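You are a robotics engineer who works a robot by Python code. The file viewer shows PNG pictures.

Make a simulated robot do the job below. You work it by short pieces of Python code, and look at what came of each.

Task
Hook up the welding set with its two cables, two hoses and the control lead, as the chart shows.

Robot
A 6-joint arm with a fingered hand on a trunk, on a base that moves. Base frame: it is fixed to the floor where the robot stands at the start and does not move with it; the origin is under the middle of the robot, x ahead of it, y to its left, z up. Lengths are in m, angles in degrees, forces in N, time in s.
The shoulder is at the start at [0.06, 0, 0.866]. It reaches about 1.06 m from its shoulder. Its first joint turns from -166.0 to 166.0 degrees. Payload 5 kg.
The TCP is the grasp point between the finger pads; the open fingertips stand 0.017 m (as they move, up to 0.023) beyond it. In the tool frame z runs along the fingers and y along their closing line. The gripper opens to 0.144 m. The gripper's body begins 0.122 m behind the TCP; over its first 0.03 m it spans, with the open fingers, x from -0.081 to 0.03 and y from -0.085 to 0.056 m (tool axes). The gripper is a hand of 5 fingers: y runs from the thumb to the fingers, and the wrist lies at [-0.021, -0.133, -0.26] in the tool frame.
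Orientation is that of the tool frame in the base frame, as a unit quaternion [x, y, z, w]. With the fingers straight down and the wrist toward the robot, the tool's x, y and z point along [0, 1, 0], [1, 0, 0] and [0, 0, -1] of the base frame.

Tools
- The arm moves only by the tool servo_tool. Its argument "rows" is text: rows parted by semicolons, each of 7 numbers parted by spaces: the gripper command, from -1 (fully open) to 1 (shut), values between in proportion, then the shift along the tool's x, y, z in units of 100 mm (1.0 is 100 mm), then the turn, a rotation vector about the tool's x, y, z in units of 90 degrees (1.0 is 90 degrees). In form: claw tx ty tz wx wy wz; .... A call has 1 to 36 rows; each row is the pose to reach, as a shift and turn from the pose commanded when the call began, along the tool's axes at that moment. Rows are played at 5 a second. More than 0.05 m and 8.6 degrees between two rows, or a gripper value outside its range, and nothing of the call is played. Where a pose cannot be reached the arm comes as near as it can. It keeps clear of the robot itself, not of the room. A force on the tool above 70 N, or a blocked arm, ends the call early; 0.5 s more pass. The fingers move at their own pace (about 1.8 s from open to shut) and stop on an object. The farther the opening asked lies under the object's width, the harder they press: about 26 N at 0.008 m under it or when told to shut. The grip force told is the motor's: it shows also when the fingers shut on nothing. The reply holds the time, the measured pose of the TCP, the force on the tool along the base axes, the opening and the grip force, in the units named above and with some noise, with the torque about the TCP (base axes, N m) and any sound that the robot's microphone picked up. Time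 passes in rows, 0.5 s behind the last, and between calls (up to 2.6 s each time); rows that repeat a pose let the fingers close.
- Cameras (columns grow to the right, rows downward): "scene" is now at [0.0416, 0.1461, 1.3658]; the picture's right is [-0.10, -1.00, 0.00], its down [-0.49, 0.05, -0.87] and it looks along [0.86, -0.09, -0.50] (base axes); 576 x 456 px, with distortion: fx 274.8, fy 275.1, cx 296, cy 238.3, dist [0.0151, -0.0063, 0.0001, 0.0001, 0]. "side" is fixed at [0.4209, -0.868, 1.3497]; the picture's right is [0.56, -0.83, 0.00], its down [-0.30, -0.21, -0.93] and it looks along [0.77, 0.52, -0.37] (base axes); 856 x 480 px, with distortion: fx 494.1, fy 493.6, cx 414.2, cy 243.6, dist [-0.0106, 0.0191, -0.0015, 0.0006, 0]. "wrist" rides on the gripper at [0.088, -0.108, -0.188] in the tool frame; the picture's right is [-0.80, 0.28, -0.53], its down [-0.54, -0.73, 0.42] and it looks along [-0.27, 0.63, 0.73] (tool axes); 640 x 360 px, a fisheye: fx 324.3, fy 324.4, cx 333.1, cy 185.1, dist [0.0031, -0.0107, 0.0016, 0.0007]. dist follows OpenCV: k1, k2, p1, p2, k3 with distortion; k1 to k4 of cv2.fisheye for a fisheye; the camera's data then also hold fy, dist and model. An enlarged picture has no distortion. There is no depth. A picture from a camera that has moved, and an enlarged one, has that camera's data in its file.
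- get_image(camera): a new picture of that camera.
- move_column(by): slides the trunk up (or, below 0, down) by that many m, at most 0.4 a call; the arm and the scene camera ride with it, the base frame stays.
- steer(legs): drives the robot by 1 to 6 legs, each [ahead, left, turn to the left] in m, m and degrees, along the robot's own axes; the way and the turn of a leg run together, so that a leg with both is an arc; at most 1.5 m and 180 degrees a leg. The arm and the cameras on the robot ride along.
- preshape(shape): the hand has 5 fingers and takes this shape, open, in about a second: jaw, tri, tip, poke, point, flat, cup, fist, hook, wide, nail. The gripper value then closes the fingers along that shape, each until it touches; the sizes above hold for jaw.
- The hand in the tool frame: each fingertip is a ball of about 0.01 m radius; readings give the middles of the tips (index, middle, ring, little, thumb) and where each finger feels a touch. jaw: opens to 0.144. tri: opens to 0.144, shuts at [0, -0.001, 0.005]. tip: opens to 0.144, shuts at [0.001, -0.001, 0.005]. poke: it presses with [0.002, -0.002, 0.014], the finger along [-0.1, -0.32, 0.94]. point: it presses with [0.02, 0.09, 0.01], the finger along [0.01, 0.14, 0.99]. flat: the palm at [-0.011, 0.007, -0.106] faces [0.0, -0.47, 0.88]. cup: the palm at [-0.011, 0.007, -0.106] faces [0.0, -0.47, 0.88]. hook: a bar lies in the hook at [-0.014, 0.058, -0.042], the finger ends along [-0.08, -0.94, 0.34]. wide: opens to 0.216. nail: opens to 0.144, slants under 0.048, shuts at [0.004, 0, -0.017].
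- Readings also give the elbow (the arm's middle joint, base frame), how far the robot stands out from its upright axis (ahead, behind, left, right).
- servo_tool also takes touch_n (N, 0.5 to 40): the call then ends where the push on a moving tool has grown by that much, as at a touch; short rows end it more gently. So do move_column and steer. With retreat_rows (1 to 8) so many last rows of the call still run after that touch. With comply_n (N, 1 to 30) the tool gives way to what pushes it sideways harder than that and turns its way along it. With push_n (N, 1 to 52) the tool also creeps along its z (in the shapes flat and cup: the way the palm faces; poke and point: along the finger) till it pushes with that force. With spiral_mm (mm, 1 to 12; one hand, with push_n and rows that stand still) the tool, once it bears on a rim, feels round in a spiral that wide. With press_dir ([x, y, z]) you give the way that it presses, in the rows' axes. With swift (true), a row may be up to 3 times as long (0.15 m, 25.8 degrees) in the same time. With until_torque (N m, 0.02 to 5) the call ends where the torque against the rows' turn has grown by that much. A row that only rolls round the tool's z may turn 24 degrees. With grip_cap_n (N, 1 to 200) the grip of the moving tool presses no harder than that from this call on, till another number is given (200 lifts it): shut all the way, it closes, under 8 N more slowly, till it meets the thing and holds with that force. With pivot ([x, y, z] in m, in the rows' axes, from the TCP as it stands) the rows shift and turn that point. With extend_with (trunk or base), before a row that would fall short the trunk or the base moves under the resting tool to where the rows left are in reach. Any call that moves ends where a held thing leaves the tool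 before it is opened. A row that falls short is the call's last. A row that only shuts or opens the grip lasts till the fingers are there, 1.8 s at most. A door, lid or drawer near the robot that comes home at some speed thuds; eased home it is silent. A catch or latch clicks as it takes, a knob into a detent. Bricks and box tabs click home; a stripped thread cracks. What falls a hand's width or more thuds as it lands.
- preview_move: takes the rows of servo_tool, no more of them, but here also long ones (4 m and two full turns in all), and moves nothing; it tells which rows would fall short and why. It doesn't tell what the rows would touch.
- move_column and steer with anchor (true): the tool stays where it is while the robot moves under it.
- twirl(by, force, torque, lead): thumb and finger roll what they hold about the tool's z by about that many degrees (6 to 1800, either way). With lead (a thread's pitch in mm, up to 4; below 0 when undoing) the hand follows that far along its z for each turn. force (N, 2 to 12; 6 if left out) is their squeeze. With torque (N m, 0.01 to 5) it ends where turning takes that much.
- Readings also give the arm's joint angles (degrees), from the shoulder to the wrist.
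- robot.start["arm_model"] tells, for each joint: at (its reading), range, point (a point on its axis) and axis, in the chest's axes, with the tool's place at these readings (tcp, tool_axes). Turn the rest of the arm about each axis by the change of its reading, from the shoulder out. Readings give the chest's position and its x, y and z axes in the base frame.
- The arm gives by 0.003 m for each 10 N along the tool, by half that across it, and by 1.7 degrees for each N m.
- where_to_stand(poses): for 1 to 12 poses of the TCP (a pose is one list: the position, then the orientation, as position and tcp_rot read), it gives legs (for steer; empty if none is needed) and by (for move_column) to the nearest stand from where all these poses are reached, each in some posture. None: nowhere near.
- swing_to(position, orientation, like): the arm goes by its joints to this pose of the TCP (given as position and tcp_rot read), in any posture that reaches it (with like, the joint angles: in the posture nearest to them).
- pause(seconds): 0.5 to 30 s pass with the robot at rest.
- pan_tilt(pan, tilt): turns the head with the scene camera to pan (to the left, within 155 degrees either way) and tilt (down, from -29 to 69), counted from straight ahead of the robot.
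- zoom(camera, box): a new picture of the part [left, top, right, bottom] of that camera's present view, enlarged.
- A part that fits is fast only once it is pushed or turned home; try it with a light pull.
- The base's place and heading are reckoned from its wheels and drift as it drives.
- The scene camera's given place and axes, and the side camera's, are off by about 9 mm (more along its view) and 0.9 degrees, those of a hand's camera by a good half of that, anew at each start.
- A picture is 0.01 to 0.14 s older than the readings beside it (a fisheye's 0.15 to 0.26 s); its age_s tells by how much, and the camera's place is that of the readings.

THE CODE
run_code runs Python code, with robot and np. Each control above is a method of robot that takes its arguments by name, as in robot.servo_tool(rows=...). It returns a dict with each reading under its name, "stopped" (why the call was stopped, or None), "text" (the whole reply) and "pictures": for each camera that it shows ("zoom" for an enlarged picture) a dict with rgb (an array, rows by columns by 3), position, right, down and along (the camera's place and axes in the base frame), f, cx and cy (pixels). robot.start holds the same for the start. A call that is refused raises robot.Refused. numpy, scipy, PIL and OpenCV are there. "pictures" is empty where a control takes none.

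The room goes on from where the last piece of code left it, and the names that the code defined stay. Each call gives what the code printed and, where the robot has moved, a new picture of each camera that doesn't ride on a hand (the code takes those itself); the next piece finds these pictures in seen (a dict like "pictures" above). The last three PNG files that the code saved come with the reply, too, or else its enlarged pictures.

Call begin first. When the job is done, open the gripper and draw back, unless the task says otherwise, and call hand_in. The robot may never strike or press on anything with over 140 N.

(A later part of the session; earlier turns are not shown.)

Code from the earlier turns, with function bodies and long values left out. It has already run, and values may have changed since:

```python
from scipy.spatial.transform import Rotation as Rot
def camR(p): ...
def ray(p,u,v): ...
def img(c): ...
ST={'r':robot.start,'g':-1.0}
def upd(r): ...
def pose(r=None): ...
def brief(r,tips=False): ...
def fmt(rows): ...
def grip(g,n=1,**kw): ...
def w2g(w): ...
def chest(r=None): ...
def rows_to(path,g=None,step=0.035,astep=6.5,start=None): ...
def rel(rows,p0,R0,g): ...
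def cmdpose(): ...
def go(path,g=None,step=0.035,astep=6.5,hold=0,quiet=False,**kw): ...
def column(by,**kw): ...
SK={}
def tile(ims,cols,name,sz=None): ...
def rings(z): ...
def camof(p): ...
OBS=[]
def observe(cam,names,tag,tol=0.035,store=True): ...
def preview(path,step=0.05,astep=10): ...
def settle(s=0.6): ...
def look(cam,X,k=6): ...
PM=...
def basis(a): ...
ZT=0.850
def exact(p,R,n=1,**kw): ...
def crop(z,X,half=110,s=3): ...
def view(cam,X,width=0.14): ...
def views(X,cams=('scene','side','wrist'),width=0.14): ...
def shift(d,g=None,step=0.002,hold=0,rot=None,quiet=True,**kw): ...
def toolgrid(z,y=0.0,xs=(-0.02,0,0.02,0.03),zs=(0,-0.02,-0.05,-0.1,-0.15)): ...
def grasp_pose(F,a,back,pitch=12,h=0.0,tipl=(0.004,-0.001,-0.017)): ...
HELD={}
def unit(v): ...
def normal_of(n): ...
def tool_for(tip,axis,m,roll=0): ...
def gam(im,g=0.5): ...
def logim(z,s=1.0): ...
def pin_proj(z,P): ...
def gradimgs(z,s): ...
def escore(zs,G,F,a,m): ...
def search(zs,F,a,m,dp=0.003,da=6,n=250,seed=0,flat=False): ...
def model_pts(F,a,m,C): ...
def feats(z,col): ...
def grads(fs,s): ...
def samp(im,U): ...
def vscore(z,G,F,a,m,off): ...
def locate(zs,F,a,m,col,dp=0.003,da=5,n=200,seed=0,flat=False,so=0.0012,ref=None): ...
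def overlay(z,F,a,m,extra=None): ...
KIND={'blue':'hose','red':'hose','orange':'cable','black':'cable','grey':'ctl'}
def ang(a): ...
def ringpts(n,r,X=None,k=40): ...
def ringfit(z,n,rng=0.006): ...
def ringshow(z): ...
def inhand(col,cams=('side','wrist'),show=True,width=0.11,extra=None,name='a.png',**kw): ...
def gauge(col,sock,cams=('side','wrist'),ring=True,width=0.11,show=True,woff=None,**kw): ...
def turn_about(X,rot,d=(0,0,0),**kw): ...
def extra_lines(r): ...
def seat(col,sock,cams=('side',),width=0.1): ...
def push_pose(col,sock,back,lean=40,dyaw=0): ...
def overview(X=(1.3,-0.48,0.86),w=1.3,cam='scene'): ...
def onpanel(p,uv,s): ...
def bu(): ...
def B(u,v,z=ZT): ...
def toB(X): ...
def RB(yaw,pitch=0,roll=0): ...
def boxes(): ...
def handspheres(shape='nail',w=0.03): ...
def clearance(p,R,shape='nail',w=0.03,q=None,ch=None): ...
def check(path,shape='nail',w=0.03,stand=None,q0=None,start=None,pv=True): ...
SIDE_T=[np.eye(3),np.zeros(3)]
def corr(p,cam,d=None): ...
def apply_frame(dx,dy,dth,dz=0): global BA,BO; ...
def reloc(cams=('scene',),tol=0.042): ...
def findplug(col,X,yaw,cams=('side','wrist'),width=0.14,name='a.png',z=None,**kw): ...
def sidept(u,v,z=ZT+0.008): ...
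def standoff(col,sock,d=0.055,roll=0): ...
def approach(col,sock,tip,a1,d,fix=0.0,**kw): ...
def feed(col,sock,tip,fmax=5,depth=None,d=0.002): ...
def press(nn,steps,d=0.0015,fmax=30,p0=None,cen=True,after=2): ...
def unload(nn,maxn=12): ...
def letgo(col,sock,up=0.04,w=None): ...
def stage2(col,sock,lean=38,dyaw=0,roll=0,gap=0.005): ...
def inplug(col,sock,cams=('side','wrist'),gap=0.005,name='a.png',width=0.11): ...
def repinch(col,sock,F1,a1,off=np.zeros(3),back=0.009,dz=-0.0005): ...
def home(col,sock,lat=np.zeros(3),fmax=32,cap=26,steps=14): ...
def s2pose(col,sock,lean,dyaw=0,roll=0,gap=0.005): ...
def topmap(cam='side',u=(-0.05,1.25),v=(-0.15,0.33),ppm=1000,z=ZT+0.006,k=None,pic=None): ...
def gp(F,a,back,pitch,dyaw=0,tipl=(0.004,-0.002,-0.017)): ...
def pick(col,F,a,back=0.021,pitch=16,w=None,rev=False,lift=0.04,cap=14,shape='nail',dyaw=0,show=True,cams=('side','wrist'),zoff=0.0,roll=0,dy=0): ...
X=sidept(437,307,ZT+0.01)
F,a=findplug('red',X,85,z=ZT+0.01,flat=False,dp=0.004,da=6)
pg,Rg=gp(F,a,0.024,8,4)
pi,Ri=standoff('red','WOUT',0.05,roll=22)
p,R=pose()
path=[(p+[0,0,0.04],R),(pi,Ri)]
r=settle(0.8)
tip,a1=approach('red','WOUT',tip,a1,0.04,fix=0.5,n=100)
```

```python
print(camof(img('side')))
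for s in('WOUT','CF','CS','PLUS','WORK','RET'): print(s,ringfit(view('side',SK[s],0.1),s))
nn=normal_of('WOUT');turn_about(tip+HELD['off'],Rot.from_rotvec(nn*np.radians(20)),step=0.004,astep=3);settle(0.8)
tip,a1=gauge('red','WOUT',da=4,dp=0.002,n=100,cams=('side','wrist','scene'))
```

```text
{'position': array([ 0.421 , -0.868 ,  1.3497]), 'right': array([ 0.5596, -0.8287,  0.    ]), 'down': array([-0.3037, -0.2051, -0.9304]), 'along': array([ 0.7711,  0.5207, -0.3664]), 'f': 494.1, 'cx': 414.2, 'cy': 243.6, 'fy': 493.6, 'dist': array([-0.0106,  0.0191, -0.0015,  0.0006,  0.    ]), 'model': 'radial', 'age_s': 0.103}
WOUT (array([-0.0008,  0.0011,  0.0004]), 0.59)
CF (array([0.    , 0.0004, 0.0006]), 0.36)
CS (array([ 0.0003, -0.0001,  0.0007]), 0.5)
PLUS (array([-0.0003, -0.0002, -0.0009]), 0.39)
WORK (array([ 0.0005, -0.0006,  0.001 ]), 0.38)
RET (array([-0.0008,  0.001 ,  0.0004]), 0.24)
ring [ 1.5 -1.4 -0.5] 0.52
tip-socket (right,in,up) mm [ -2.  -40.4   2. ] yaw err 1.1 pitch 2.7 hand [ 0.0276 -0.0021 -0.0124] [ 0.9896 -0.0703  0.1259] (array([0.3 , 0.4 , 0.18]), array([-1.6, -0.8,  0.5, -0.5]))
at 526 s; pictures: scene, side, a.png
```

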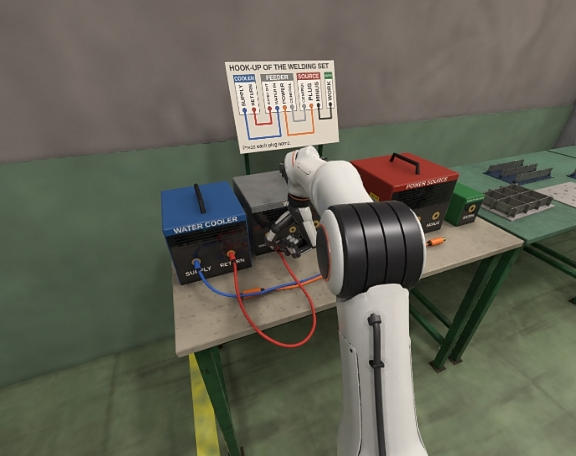

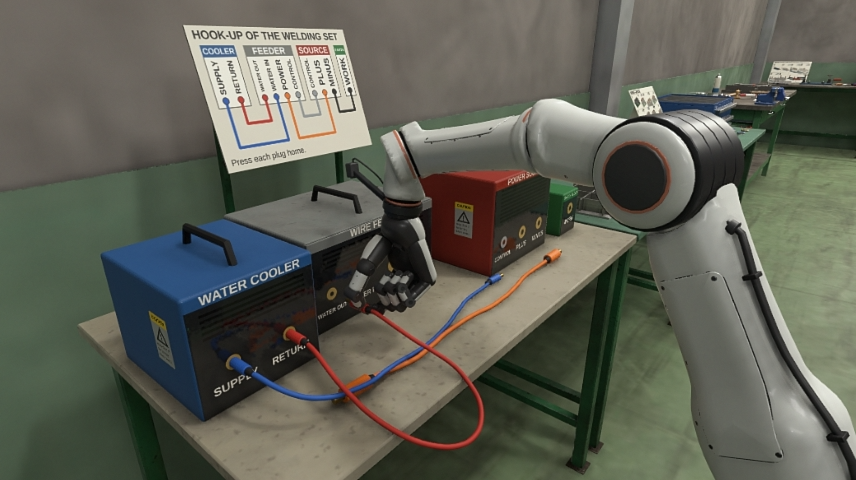

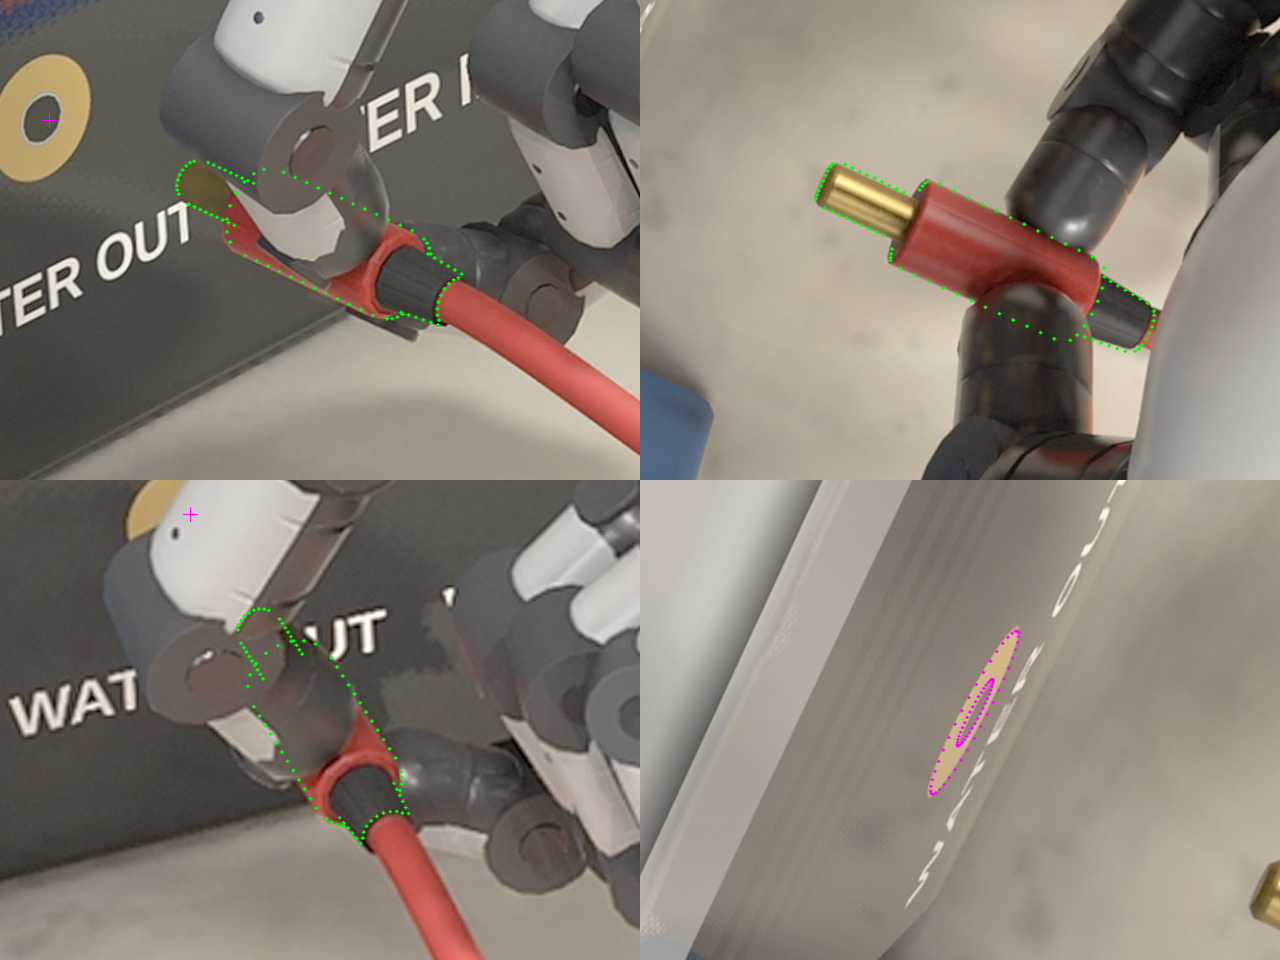

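```python
for o in OBS:
    if o['cam']=='side' and o['n'] in('WOUT','CF','PLUS','RET'):
        p=corr(o['p'],'side');o_,d=ray(p,*o['c']);X=o_+d*((SK[o['n']]-o_)@d);print(o['n'],((X-SK[o['n']])*1000).round(2))
g=observe('side',['WOUT','CF','CS','PLUS','WORK'],'t',store=False)
for k,o in g.items():
    p=corr(o['p'],'side');o_,d=ray(p,*o['c']);X=o_+d*((SK[k]-o_)@d);print('now',k,((X-SK[k])*1000).round(2))
print(SIDE_T)
tile([HELD['zs'][0]['rgb']],1,'a.png')
```

```text
RET [-0.07  0.06 -0.  ]
WOUT [-0.01  0.   -0.01]
CF [ 0.16 -0.2   0.07]
PLUS [-0.08  0.08 -0.12]
side t ['WOUT', 'CS', 'PLUS', 'MINUS', 'WORK']
now WOUT [-0.91  1.33  0.52]
now CS [-0.01  0.11  0.07]
now PLUS [-0.    0.11  0.09]
now MINUS [0.02 0.05 0.11]
now WORK [-0.   -0.01 -0.02]
[array([[ 1.    ,  0.0044,  0.    ],
       [-0.0044,  1.    ,  0.    ],
       [ 0.    ,  0.    ,  1.    ]]), array([-0.0012,  0.0057,  0.    ])]
at 526 s; pictures: a.png
```

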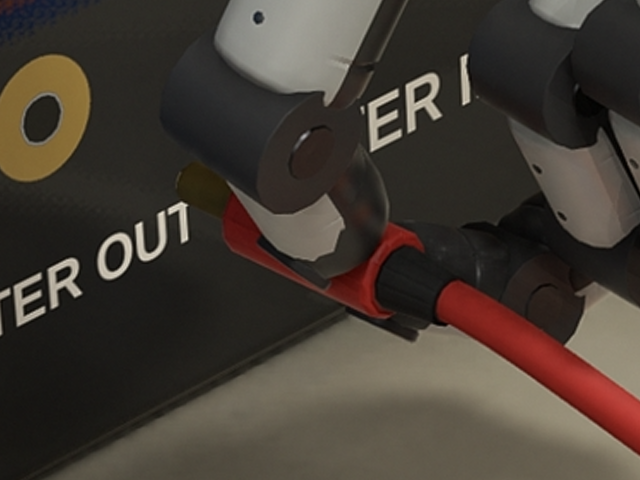

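```python
nn=normal_of('WOUT')
for s,d in(('WOUT',0.0022),('WIN',0.0016),('POW',0.001),('CF',0.0004)): SK[s]=SK[s]+nn*d
apply_frame(0,-0.0002,np.radians(0.39));nn=normal_of('WOUT')
def feed(col,sock,tip,fmax=5,depth=None,d=0.002):
    nn=normal_of(sock);uu=np.cross(nn,[0,0,1.]);m=PM[KIND[col]];depth=depth or m['Lp']-0.001
    r=shift(SK[sock]-nn*0.003-tip,step=0.003,hold=2);x=-0.003;f0=np.array(r['mean force']);lat=np.zeros(3);log=[]
    while x<depth:
        r=shift(nn*d+lat,step=0.001,hold=2);x+=d;f=np.array(r.get('mean force',r['wrist_force']))-f0*0.5
        log.append('%d:(%.1f %.1f %.1f)%s'%(round(x*1000),f@uu,f@nn,f[2],[l for l in extra_lines(r) if not l.startswith('stops so')] or ''))
        lat=np.clip((f@uu)*0.00012,-.0005,.0005)*uu*(abs(f@uu)>0.8)+np.array([0,0,np.clip(f[2]*0.00015,-.0005,.0005)*(abs(f[2])>0.8)])
        if -f@nn>(fmax if x>0.0035 else 3) or r['stopped']: break
    print(' '.join(log));print(r['grasp_force'],r.get('touch'),r['torque']);return x
def good(sock,tip,a1,tol=0.0016,atol=4.5):
    nn=normal_of(sock);d=tip-SK[sock];return np.linalg.norm(d-nn*(d@nn))<tol and np.degrees(np.arccos(a1@nn))<atol
tip,a1=gauge('red','WOUT',da=2,dp=0.0015,n=100,show=False)
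tip,a1=approach('red','WOUT',tip,a1,0.034,fix=0.7,n=100,show=False)
tip,a1=approach('red','WOUT',tip,a1,0.007,ring=False,n=100,woff=HELD['off'])
if good('WOUT',tip,a1,0.002): x=feed('red','WOUT',tip,fmax=9,depth=0.019);tile(HELD['zs'][:0]+seat('red','WOUT'),1,'b.png')
```

```text
ring [ 2.  -1.5 -0.6] 0.52
tip-socket (right,in,up) mm [ -1.9 -41.    1.8] yaw err 1.1 pitch 2.6 hand [ 0.027  -0.0019 -0.0123] [ 0.9895 -0.0691  0.1272] (array([0.33, 0.43]), array([ 0.1, -0.9]))
ring [ 0.8 -3.5 -0.5] 0.17
tip-socket (right,in,up) mm [ -1.  -33.8   1.4] yaw err 1.6 pitch 2.8 hand [ 0.0251 -0.0026 -0.0138] [ 0.9872 -0.1139  0.1117] (array([0.32, 0.46]), array([-0.1, -0.8]))
tip-socket (right,in,up) mm [ 1.5 -4.8 -2.1] yaw err 0.2 pitch 0.9 hand [ 0.0274 -0.0013 -0.0122] [ 0.9897 -0.0757  0.1219] (array([0.33, 0.29]), array([ 1.2, -0.6]))
at 531 s; pictures: scene, side, a.png
```

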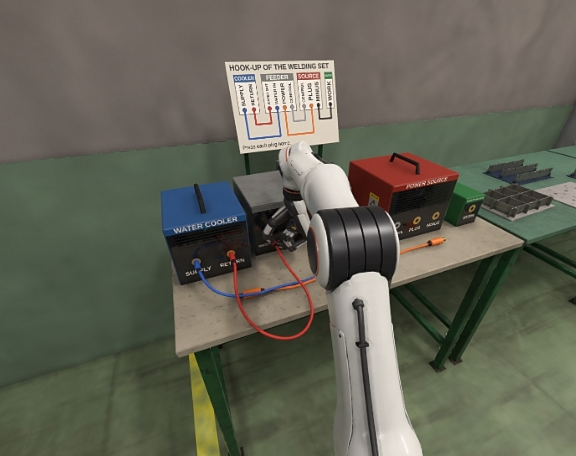

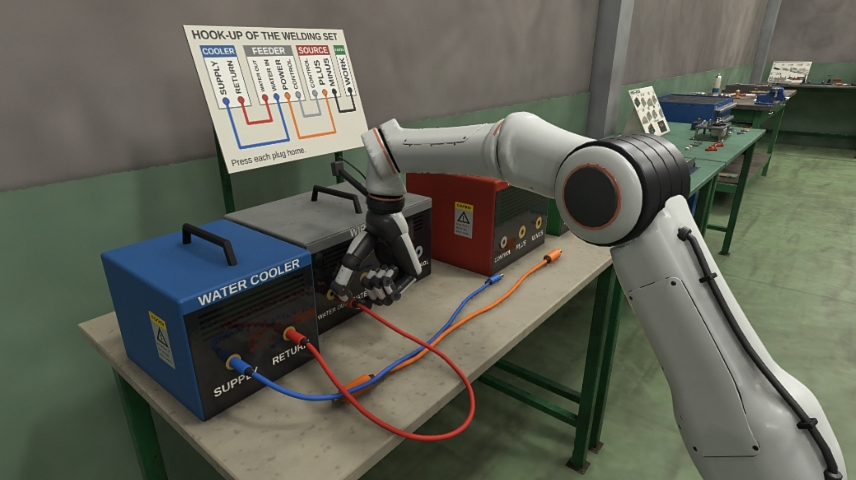

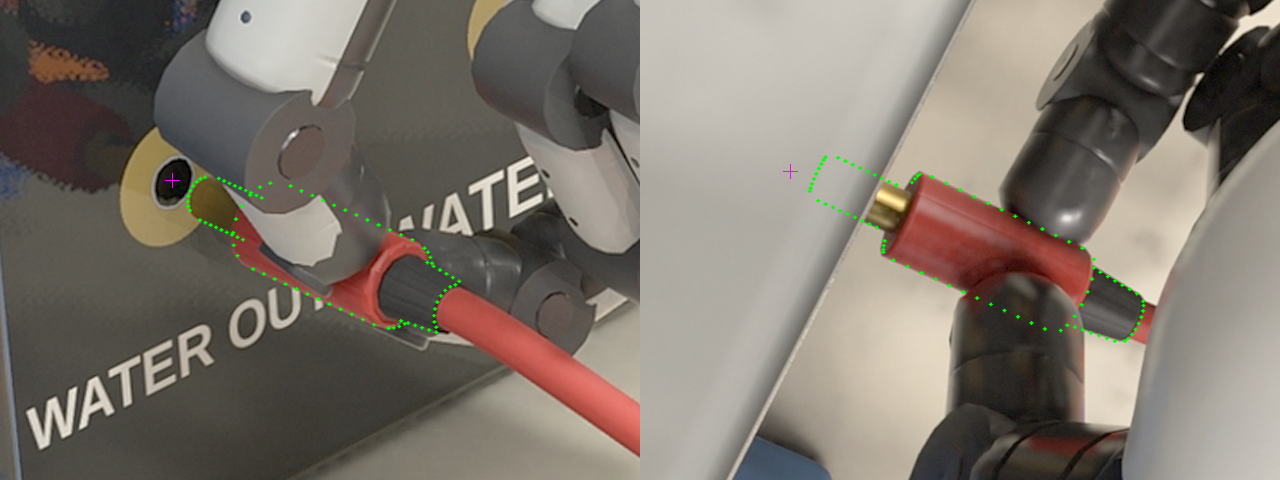

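```python
uu=np.cross(nn,[0,0,1.]);tip=SK['WOUT']+uu*0.0007-nn*0.007+[0,0,-0.0008]
x=feed('red','WOUT',tip,fmax=9,depth=0.019);tile(seat('red','WOUT'),1,'a.png')
```

```text
-1:(-0.2 -0.4 0.1) 1:(-0.0 0.1 0.7) 3:(-0.2 -1.3 0.6) 5:(-0.0 -4.1 0.7) 7:(-0.1 -4.5 0.1) 9:(0.4 -4.7 0.2) 11:(0.1 -9.1 1.7)
17.8 [[0.0053, 0.007, -0.0152], None, None, None, [0.0042, -0.0078, -0.0159]] [0.12, -0.01, -0.08]
WOUT gap mm 7.7 (array([0.31]), array([], dtype=float64))
at 538 s; pictures: scene, side, a.png
```

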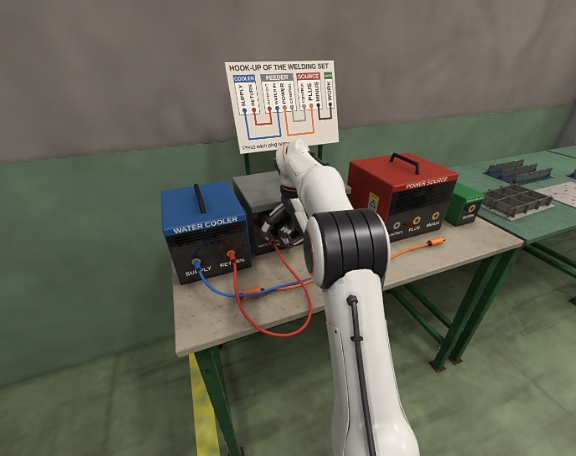

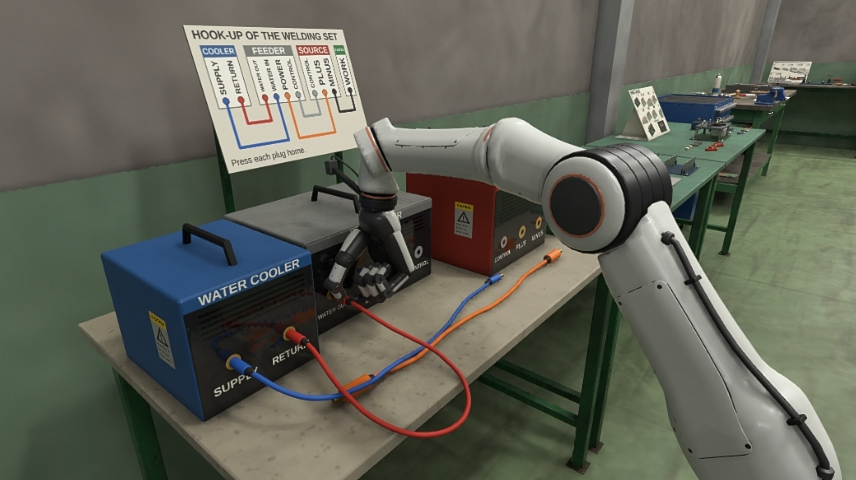

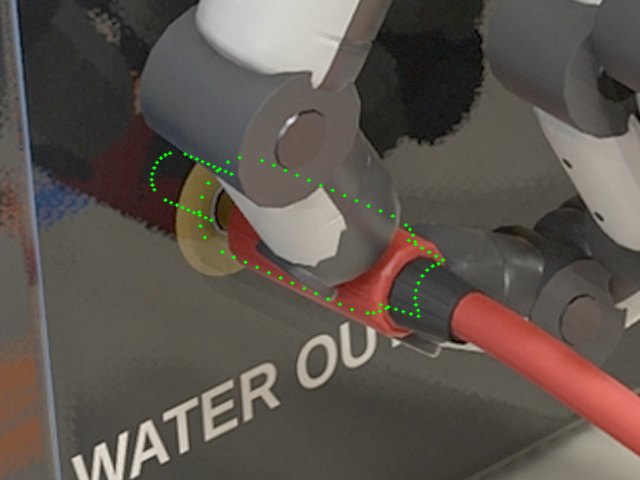

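```python
press(nn,4,d=0.002,fmax=12.5,cen=True);seat('red','WOUT')
def letgo(col,sock,up=0.04,w=None):
    nn=normal_of(sock);unload(nn);r=grip(w2g(w or 2*PM[KIND[col]]['r']+0.014),3,grip_cap_n=200)
    zt=-pose()[1].apply([0,0,1]);zt=unit(zt-nn*(zt@nn))
    r=shift(zt*up-nn*0.006,step=0.006,touch_n=6)
    if r['stopped']: print('letgo',r['stopped'])
    settle();ST['cmd']=pose()
letgo('red','WOUT',w=0.028)
shift(-nn*0.03+[0,0,0.03],step=0.015);upd(robot.preshape(shape='tip'));grip(w2g(0.032),2)
F1,a1,off=inplug('red','WOUT')
c,_=chest();st=ST['r']['robot x, y, heading']
for roll in(0,20):
  pp,R=s2pose('red','WOUT',62,roll=roll)
  for zc in(0.8,0.74): check([(pp+[0,0,0.04],R),(pp+nn*0.015,R)],'tip',stand=(c[0],c[1],st[2],zc))
```

```text
1:(0 -10.9 1)['stops so far: 1, the hardest at 119 N'] 1:(0 -12.9 2)['stops so far: 1, the hardest at 119 N'] T [0.21, -0.04, -0.13] tips [  6  13 -15   3 -16 -18]
WOUT gap mm 7.4 (array([0.3]), array([], dtype=float64))
ring [-5.3  1.7  1.7] 0.03 face [-0.6 -7.3 -0.1] rear [ -1.4 -41.3  -0.9] (array([0.36, 0.05]), array([0.2, 0. ]))
[0.319 0.228 0.969] [ -9.  -5. 112. -89.  51. 151.] min|j6| 50 maxj4 112 (0.035, 'thumb', 'cooler') 
[0.318 0.243 0.929] [ -9.  -1. 113. -95.  49. 159.] min|j6| 49 maxj4 113 (0.023, 'index', 'feeder') 
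[0.319 0.228 0.969] [ -9.  -6. 105. -82.  54. 139.] min|j6| 54 maxj4 105 (0.035, 'thumb', 'cooler') 
[0.318 0.243 0.929] [ -9.  -3. 107. -87.  51. 147.] min|j6| 51 maxj4 107 (0.023, 'index', 'feeder') 
[0.319 0.228 0.968] [ -3.  -6. 108. -58.  42. 139.] min|j6| 42 maxj4 108 (0.038, 'index', 'feeder') 
[0.319 0.243 0.928] [ -3.  -2. 110. -63.  38. 148.] min|j6| 38 maxj4 110 (0.023, 'index', 'feeder') 
[0.319 0.228 0.968] [ -3.  -6. 100. -53.  49. 128.] min|j6| 49 maxj4 100 (0.038, 'index', 'feeder') 
[0.319 0.243 0.928] [ -3.  -4. 103. -56.  44. 135.] min|j6| 44 maxj4 103 (0.023, 'index', 'feeder')
at 550 s; pictures: scene, side, a.png
```

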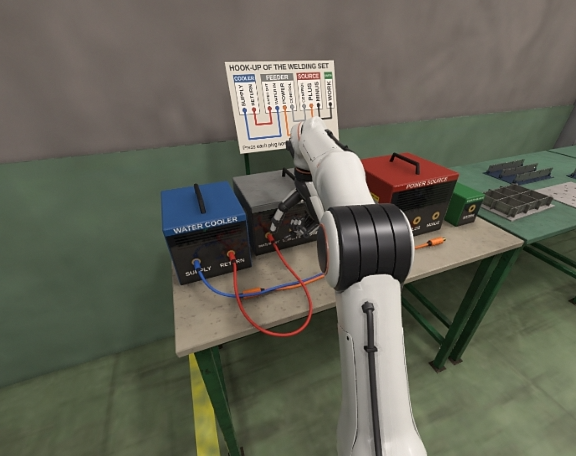

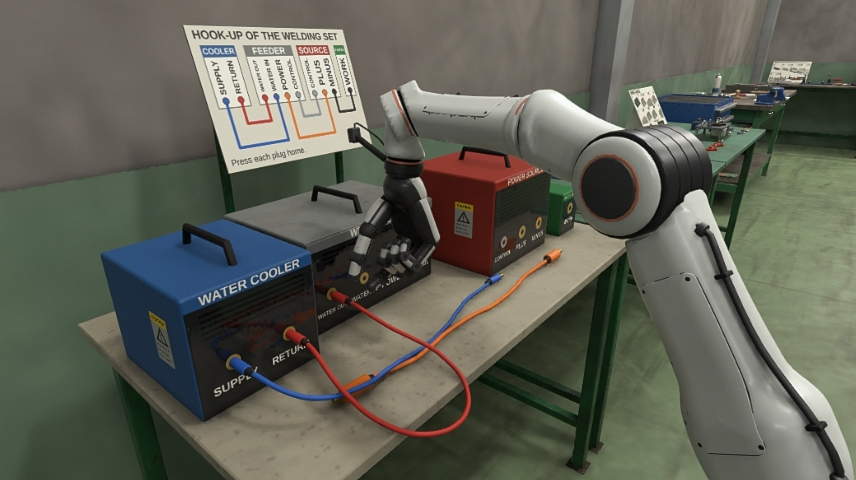

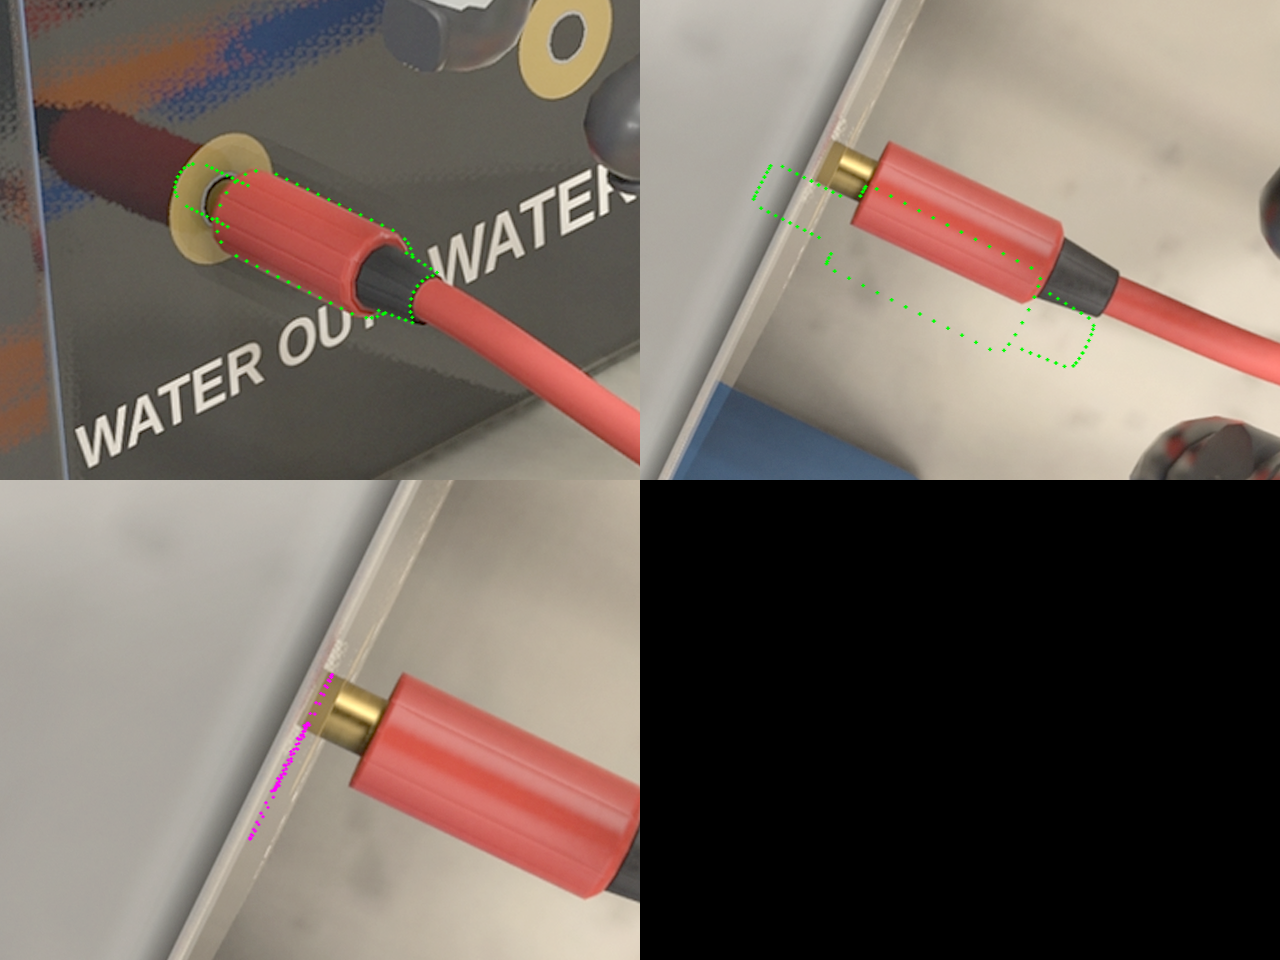

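```python
HE=[]
for tg in sorted({o['tag'] for o in OBS if o['cam']=='wrist'}):
    o=[a_ for a_ in OBS if a_['cam']=='wrist' and a_['tag']==tg][0];p,R=o['tcp']
    HE.append((R.inv().apply(o['p']['position']-p),(R.inv()*Rot.from_matrix(camR(o['p']))).as_quat()))
HEp=np.mean([h[0] for h in HE],0);HER=Rot.from_quat([h[1] for h in HE]).mean();print(HEp,np.std([h[0] for h in HE],0))
def campose():
    w=img('wrist');R=Rot.from_matrix(camR(w))*HER.inv();return np.array(w['position'])-R.apply(HEp),R
def goto_seen(p,R,**kw):
    """go to a pose that is given in the frame of the present wrist picture"""
    ST['cmd']=campose();return go((p,R),quiet=True,**kw)
def to_steep(col,sock,zc,lean=62,roll=0,gap=0.006,dyaw=0):
    nn=normal_of(sock);pp,R=s2pose(col,sock,lean,roll=roll,gap=gap,dyaw=dyaw);hov=pp+[0,0,0.045]-nn*0.01
    pm,Rm=s2pose(col,sock,35,roll=roll,gap=gap,dyaw=dyaw);ST['cmd']=pose()
    path=[(hov+[0,0,0.02]-nn*0.01,Rm)];check(path,'tip');go(path,step=0.02,astep=4,quiet=True)
    dz=zc-chest()[0][2]
    if abs(dz)>0.02: column(round(dz,3),anchor=True);settle();ST['cmd']=pose()
    path=[(hov,R),(pp+[0,0,0.018],R)];check(path+[(pp+nn*0.015,R)],'tip');go(path,step=0.02,astep=4,quiet=True);settle(1);return R
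def seen_plug(col,sock,gap,F1=None,a1=None):
    m=PM[KIND[col]];nn=normal_of(sock);uu=np.cross(nn,[0,0,1.])
    zr=view('wrist',SK[sock],0.08);off,sc=ringfit(zr,sock,0.005)
    if sc<0.2: print('ring doubtful',off,sc);off=np.zeros(3)
    z=view('wrist',SK[sock]-nn*0.025,0.11)
    F0=(SK[sock]-nn*gap if F1 is None else F1)+off;a0=nn if a1 is None else a1
    F2,a2,q=locate([z],F0,a0,m,col,dp=0.001,da=1.5,n=100)
    # keep the depth of the prior
    Xc=F2-a2*m['L'];X0=F0-a0*m['L'];o=z['position'];d=unit(Xc-o);Xc=o+d*((X0-o)@d)
    f=lambda X:(np.array([X@uu,X@nn,X[2]])*1000).round(1)
    print('ring',f(off),sc,'rear',f(Xc-off-SK[sock]),q);HELD['i0']=overlay(z,F2,a2,m);return Xc,off
R2=to_steep('red','WOUT',0.76,roll=0,gap=0.007)
Xc,off=seen_plug('red','WOUT',0.007,F1,a1)
def set_tips(sock,Xc,back,R,dz=-0.001):
    nn=normal_of(sock);X=Xc-nn*back+[0,0,dz];r=goto_seen(X-R.apply([0.001,-0.003,0.0058]),R,step=0.004,touch_n=6)
    if r['stopped']: print(r['stopped'])
    settle();HELD['i1']=gam(view('wrist',SK[sock]-nn*0.03,0.11)['rgb'],0.6)
set_tips('WOUT',Xc,-0.008,R2)
tile([HELD['i0'],HELD['i1']],2,'a.png')
```

```text
[ 0.0864 -0.1073 -0.1883] [0.0007 0.0007 0.0011]
[0.319 0.206 0.994] [ -9.   4. 104. -69.  63. 116.] min|j6| 63 maxj4 104 (0.043, 'thumb', 'cooler') 
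every row is in reach
[0.8701, -1.0408, 0.7608] None
[0.319 0.216 0.974] [ -9.  -8. 109. -84.  53. 142.] min|j6| 53 maxj4 109 (0.041, 'thumb', 'cooler') 
[0.319 0.226 0.947] [ -9.  -5. 110. -87.  51. 148.] min|j6| 51 maxj4 110 (0.036, 'thumb', 'cooler') 
[0.318 0.241 0.929] [ -9.  -3. 110. -89.  50. 151.] min|j6| 50 maxj4 110 (0.025, 'index', 'feeder') 
every row is in reach
ring [ 1.5 -2.5 -1.6] 0.43 rear [ -0.6 -41.3  -0.4] (array([0.24]), array([], dtype=float64))
at 562 s; pictures: scene, side, a.png
```

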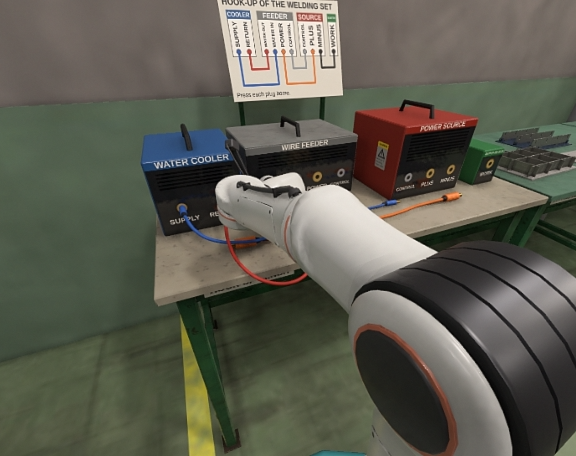

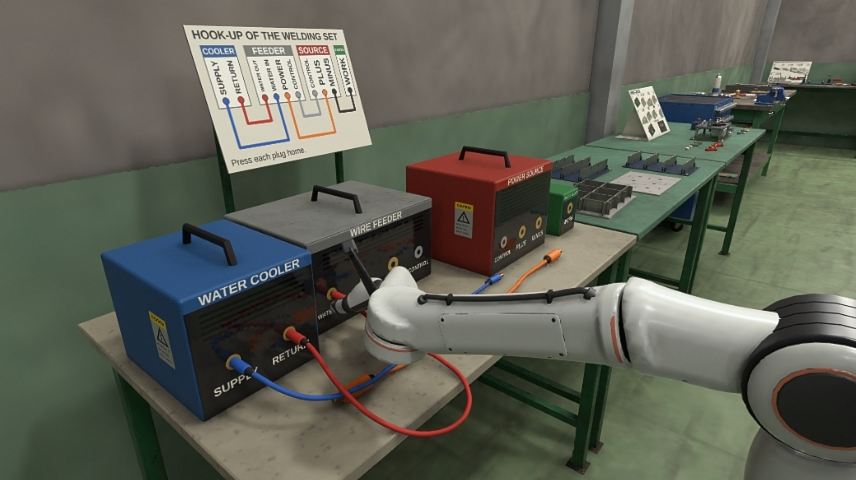

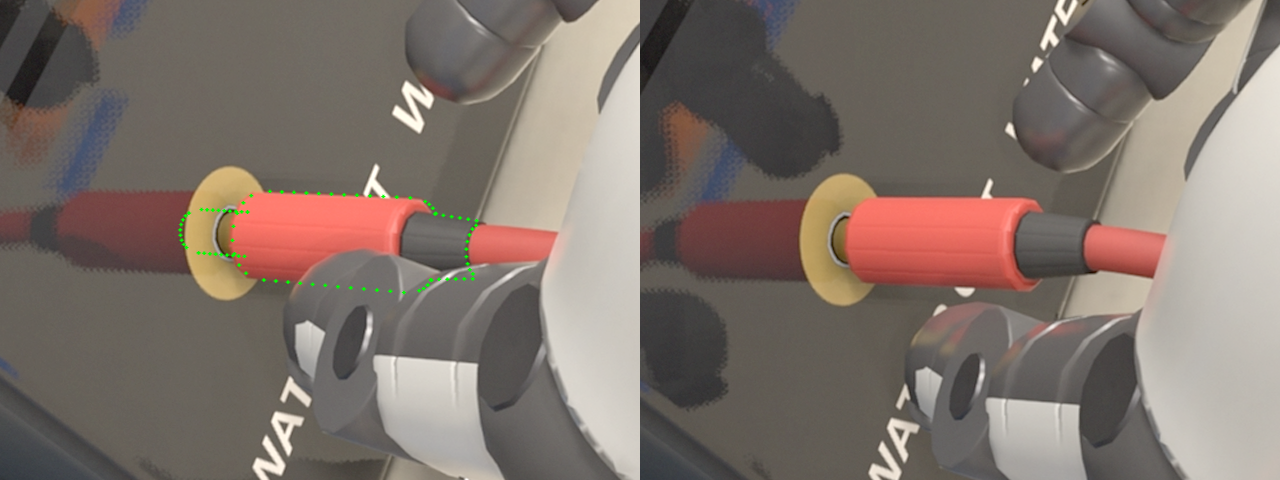

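```python
def press(nn,steps,d=0.0015,fmax=30,p0=None,cen=False,after=0):
    uu=np.cross(nn,[0,0,1.]);p0=pose()[0] if p0 is None else p0;lat=np.zeros(3);log=[];snap=None
    for k in range(steps):
        c0,R0=cmdpose();ST['cmd']=(c0,R0)
        r=upd(robot.servo_tool(rows=fmt(rel(rows_to([(c0+nn*d+lat,R0)],step=0.0012,start=(c0,R0))+[(c0+nn*d+lat,R0)]*2,c0,R0,ST['g'])),touch_n=20))
        ST['cmd']=None if r['stopped'] else (c0+nn*d+lat,R0)
        f=np.array(r.get('mean force',r['wrist_force']));ex=[l for l in extra_lines(r) if not l.startswith('stops so far: 1,')]
        log.append('%.0f:(%.0f %.1f %.0f)%s'%((pose()[0]-p0)@nn*1000,f@uu,f@nn,f[2],ex or ''))
        if cen: lat=np.clip((f@uu)*0.0001,-.0004,.0004)*uu+np.array([0,0,np.clip((f[2]+0.4)*0.00012,-.0004,.0004)])
        if any('snap' in l for l in ex): snap=k
        if -f@nn>fmax or r['stopped'] or (snap is not None and k>=snap+after): break
    print(' '.join(log),'T',r['torque'],'tips',(np.array([r['fingertips'][0],r['fingertips'][4]]).ravel()*1000).round().astype(int));return snap is not None
ok=home('red','WOUT',fmax=28,cap=26,steps=12);print(ok,ST['r'].get('touch'))
if ok: unload(nn)
```

```text
0.0034 [0.75, -0.37, 0.75] [0.0034, 0.0086, 0.007] [-0.0043, -0.0198, 0.0037]
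0:(3 -4.3 2) 0:(2 -7.6 3) 0:(3 -10.8 2) 1:(3 -13.7 2) 1:(3 -17.8 2) 2:(2 -21.1 1) 5:(3 -22.5 0) 5:(3 -22.8 0) 13:(3 -12.7 -5) 14:(2 -13.9 -9) 15:(2 -15.3 -8) 18:(4 -15.2 -7) T [0.16, -0.05, -0.02] tips [ 3  2  5 -7 -8  1]
False None
at 577 s; pictures: scene, side, a.png
```

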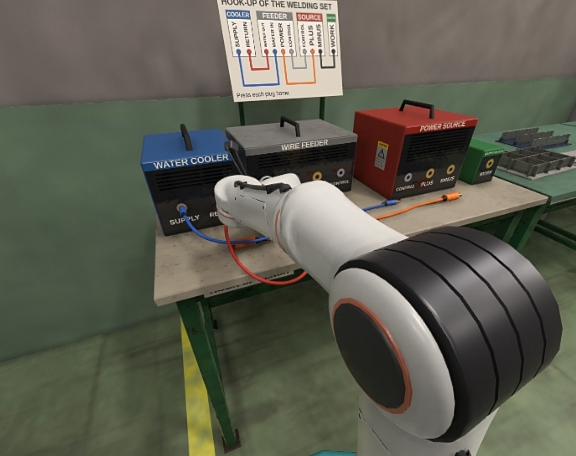

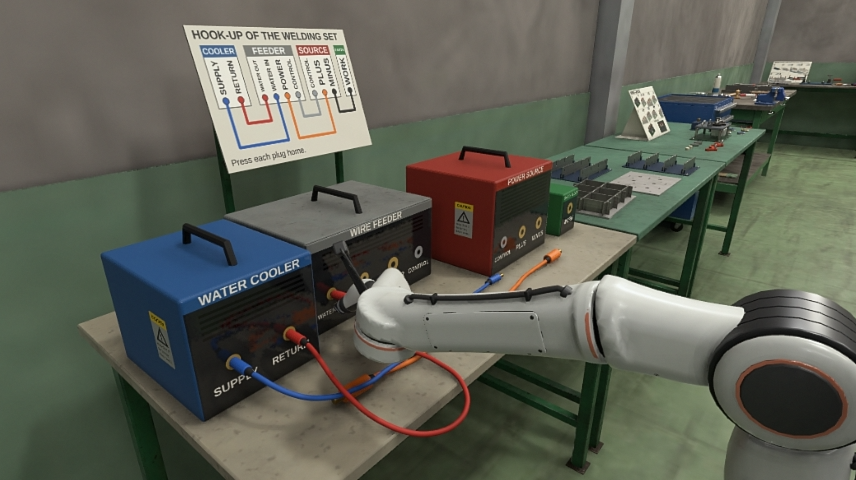

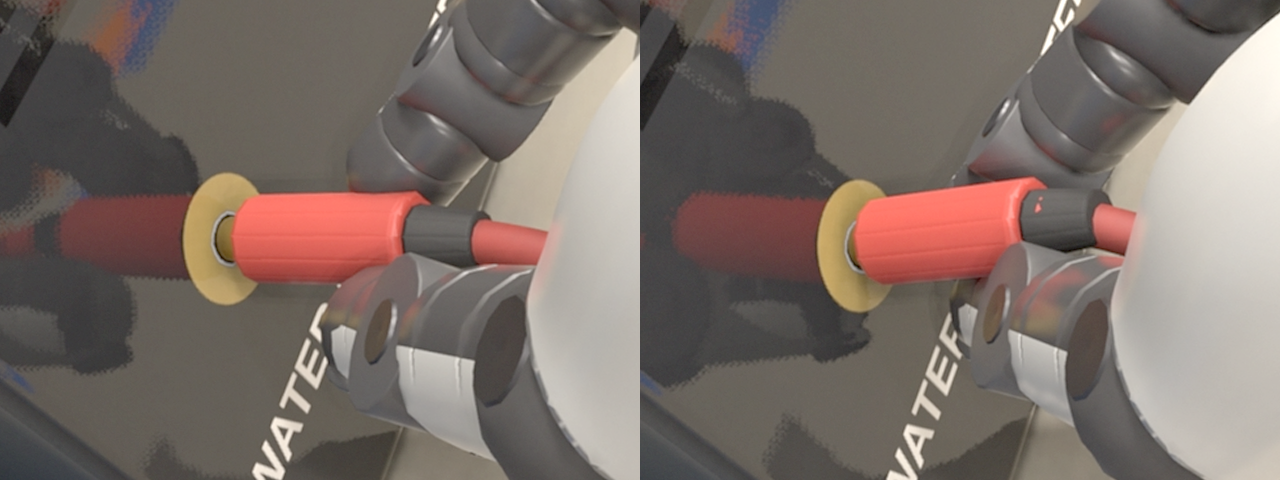

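```python
unload(nn);r=grip(w2g(0.034),3,grip_cap_n=200);brief(r,True)
r=shift(-nn*0.012+[0,0,0.018],step=0.005);settle(1);ST['cmd']=pose()
for s in('WIN','CF'): print(s,ringfit(view('side',SK[s],0.1),s))
def ringoff(sock,rng=0.005):
    zr=view('wrist',SK[sock],0.08);off,sc=ringfit(zr,sock,rng);d=unit(SK[sock]-zr['position']);return off-d*off[2]/d[2],sc
def inplug(col,sock,cams=('side','wrist'),gap=0.005,name='a.png',width=0.11):
    m=PM[KIND[col]];nn=normal_of(sock);uu=np.cross(nn,[0,0,1.])
    off,sc=ringoff(sock)
    if sc<0.2: print('ring doubtful',off,sc);off=np.zeros(3)
    zs=views(SK[sock]-nn*0.025,cams,width)
    for z in zs:
        if z['cam']=='wrist': z['position']=z['position']-off
    F1,a1,q=locate(zs,SK[sock]-nn*gap,nn,m,col,dp=0.0012,da=3,so=0.0005,n=140)
    f=lambda X:(np.array([X@uu,X@nn,X[2]])*1000).round(1)
    print('ring',f(off),sc,'face',f(F1-SK[sock]),'rear',f(F1-a1*m['L']-SK[sock]),q);HELD['ims']=[overlay(z,F1,a1,m) for z in zs]
    if name: tile(HELD['ims'],2,name)
    return F1,a1,off
F1,a1,off=inplug('red','WOUT')
```

```text
position: [1.0475, -0.3134, 0.9136] | tcp_rot: [0.643, 0.574, 0.378, -0.339] | wrist_force: [0.2, -3.7, 1.7] | torque: [-0.11, 0.01, -0.04] | grip_width: 0.0349 | grasp_force: 0.0 | joint angles: [-8.5, 0.9, 0.0, 107.6, -89.4, 50.1, 151.8] | stopped: None
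    mean force: [-0.08, -2.64, 0.28]
    fingertips: [[-0.0006, 0.0262, 0.0044], [-0.0129, -0.0058, -0.066], [-0.035, -0.0106, -0.0762], [-0.0502, -0.0124, -0.0862], [0.0005, -0.0283, 0.0043]]
    joints allow a turn about the tool's z of: [180.0, -40.0]
    stops so far: 1, the hardest at 119 N
WIN (array([ 0.001 , -0.0059, -0.0061]), 0.1)
CF (array([ 0.0004, -0.    ,  0.0007]), 0.5)
ring [ 0.6 -3.3  0. ] 0.41 face [ 1.  -5.1 -2.1] rear [ -0.1 -39.   -0.8] (array([0.06, 0.22]), array([-0.6,  0.1]))
at 584 s; pictures: scene, side, a.png
```

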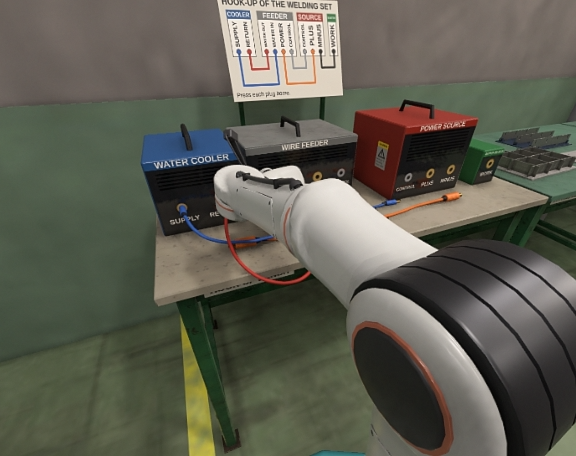

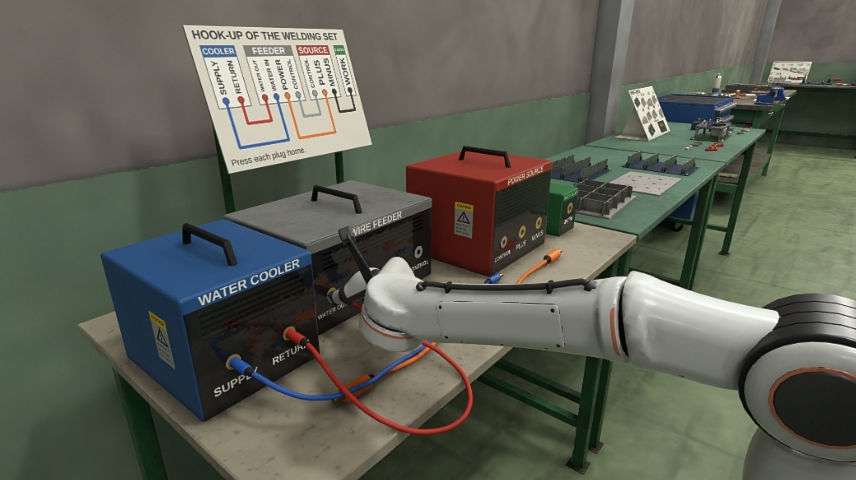

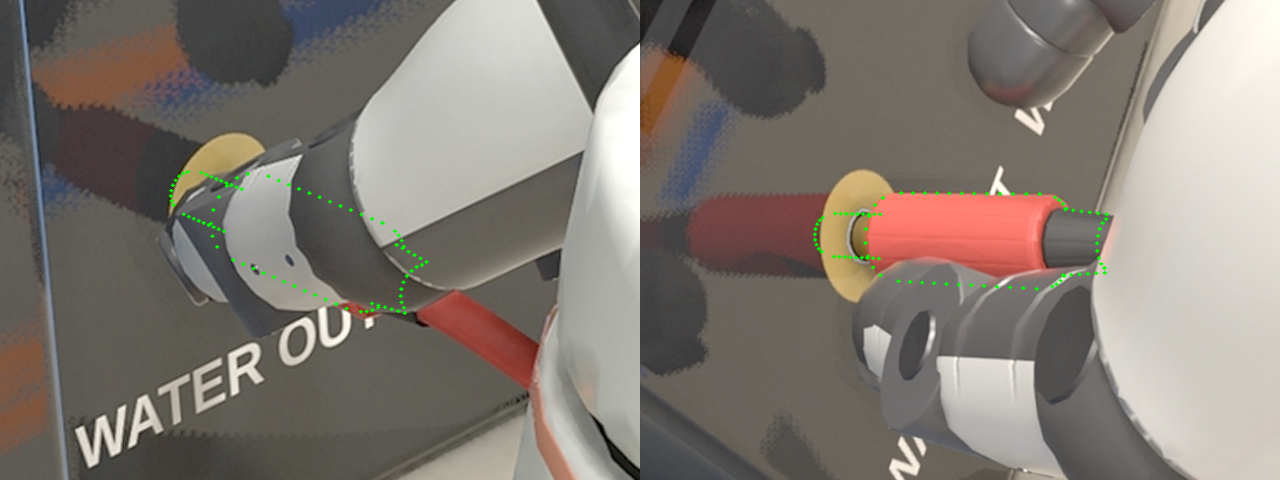

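```python
def set_tips(col,sock,gap,back,R,dz=-0.001,du=0.0):
    m=PM[KIND[col]];nn=normal_of(sock);uu=np.cross(nn,[0,0,1.]);off,sc=ringoff(sock);print('ring',(off*1000).round(1),sc)
    if sc<0.2: off=np.zeros(3)
    X=SK[sock]+off-nn*(gap+m['L']+back)+[0,0,dz]+uu*du;pp=X-R.apply([0.001,-0.003,0.0058])
    cp=campose();ST['cmd']=(0.5*(cp[0]+pose()[0])*[0,0,1]+cp[0]*[1,1,0],cp[1])
    r=go([(pp+[0,0,0.012],R),(pp,R)],step=0.004,touch_n=6,quiet=True)
    if r['stopped']: print(r['stopped'])
    settle();print('tcp-target',((pose()[0]-pp)*1000).round(1));HELD['i1']=gam(view('wrist',SK[sock]-nn*0.03,0.11)['rgb'],0.6)
def close_cone(col,sock,cap=18):
    nn=normal_of(sock);uu=np.cross(nn,[0,0,1.]);r=grip(1,4,grip_cap_n=cap);r=settle(1);f=np.array(r['mean force'])
    print('closed F %.1f %.1f %.1f'%(f@uu,f@nn,f[2]),r['grasp_force'],(np.array([r['fingertips'][0],r['fingertips'][4]]).ravel()*1000).round().astype(int),r.get('touch'))
    HELD['i2']=gam(view('wrist',SK[sock]-nn*0.03,0.11)['rgb'],0.6);HELD['i3']=gam(view('side',SK[sock]-nn*0.03,0.11)['rgb'],0.6)
set_tips('red','WOUT',0.0068,0.007,R2,dz=-0.001);close_cone('red','WOUT')
tile([HELD['i1'],HELD['i2'],HELD['i3']],2,'a.png')
```

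```text
ring [ 0.3 -3.4  0. ] 0.41
tcp-target [0.6 0.8 1.5]
closed F -6.6 2.5 4.5 18.0 [ 7 -5  2 -6 -6  3] None
at 591 s; pictures: scene, side, a.png
```

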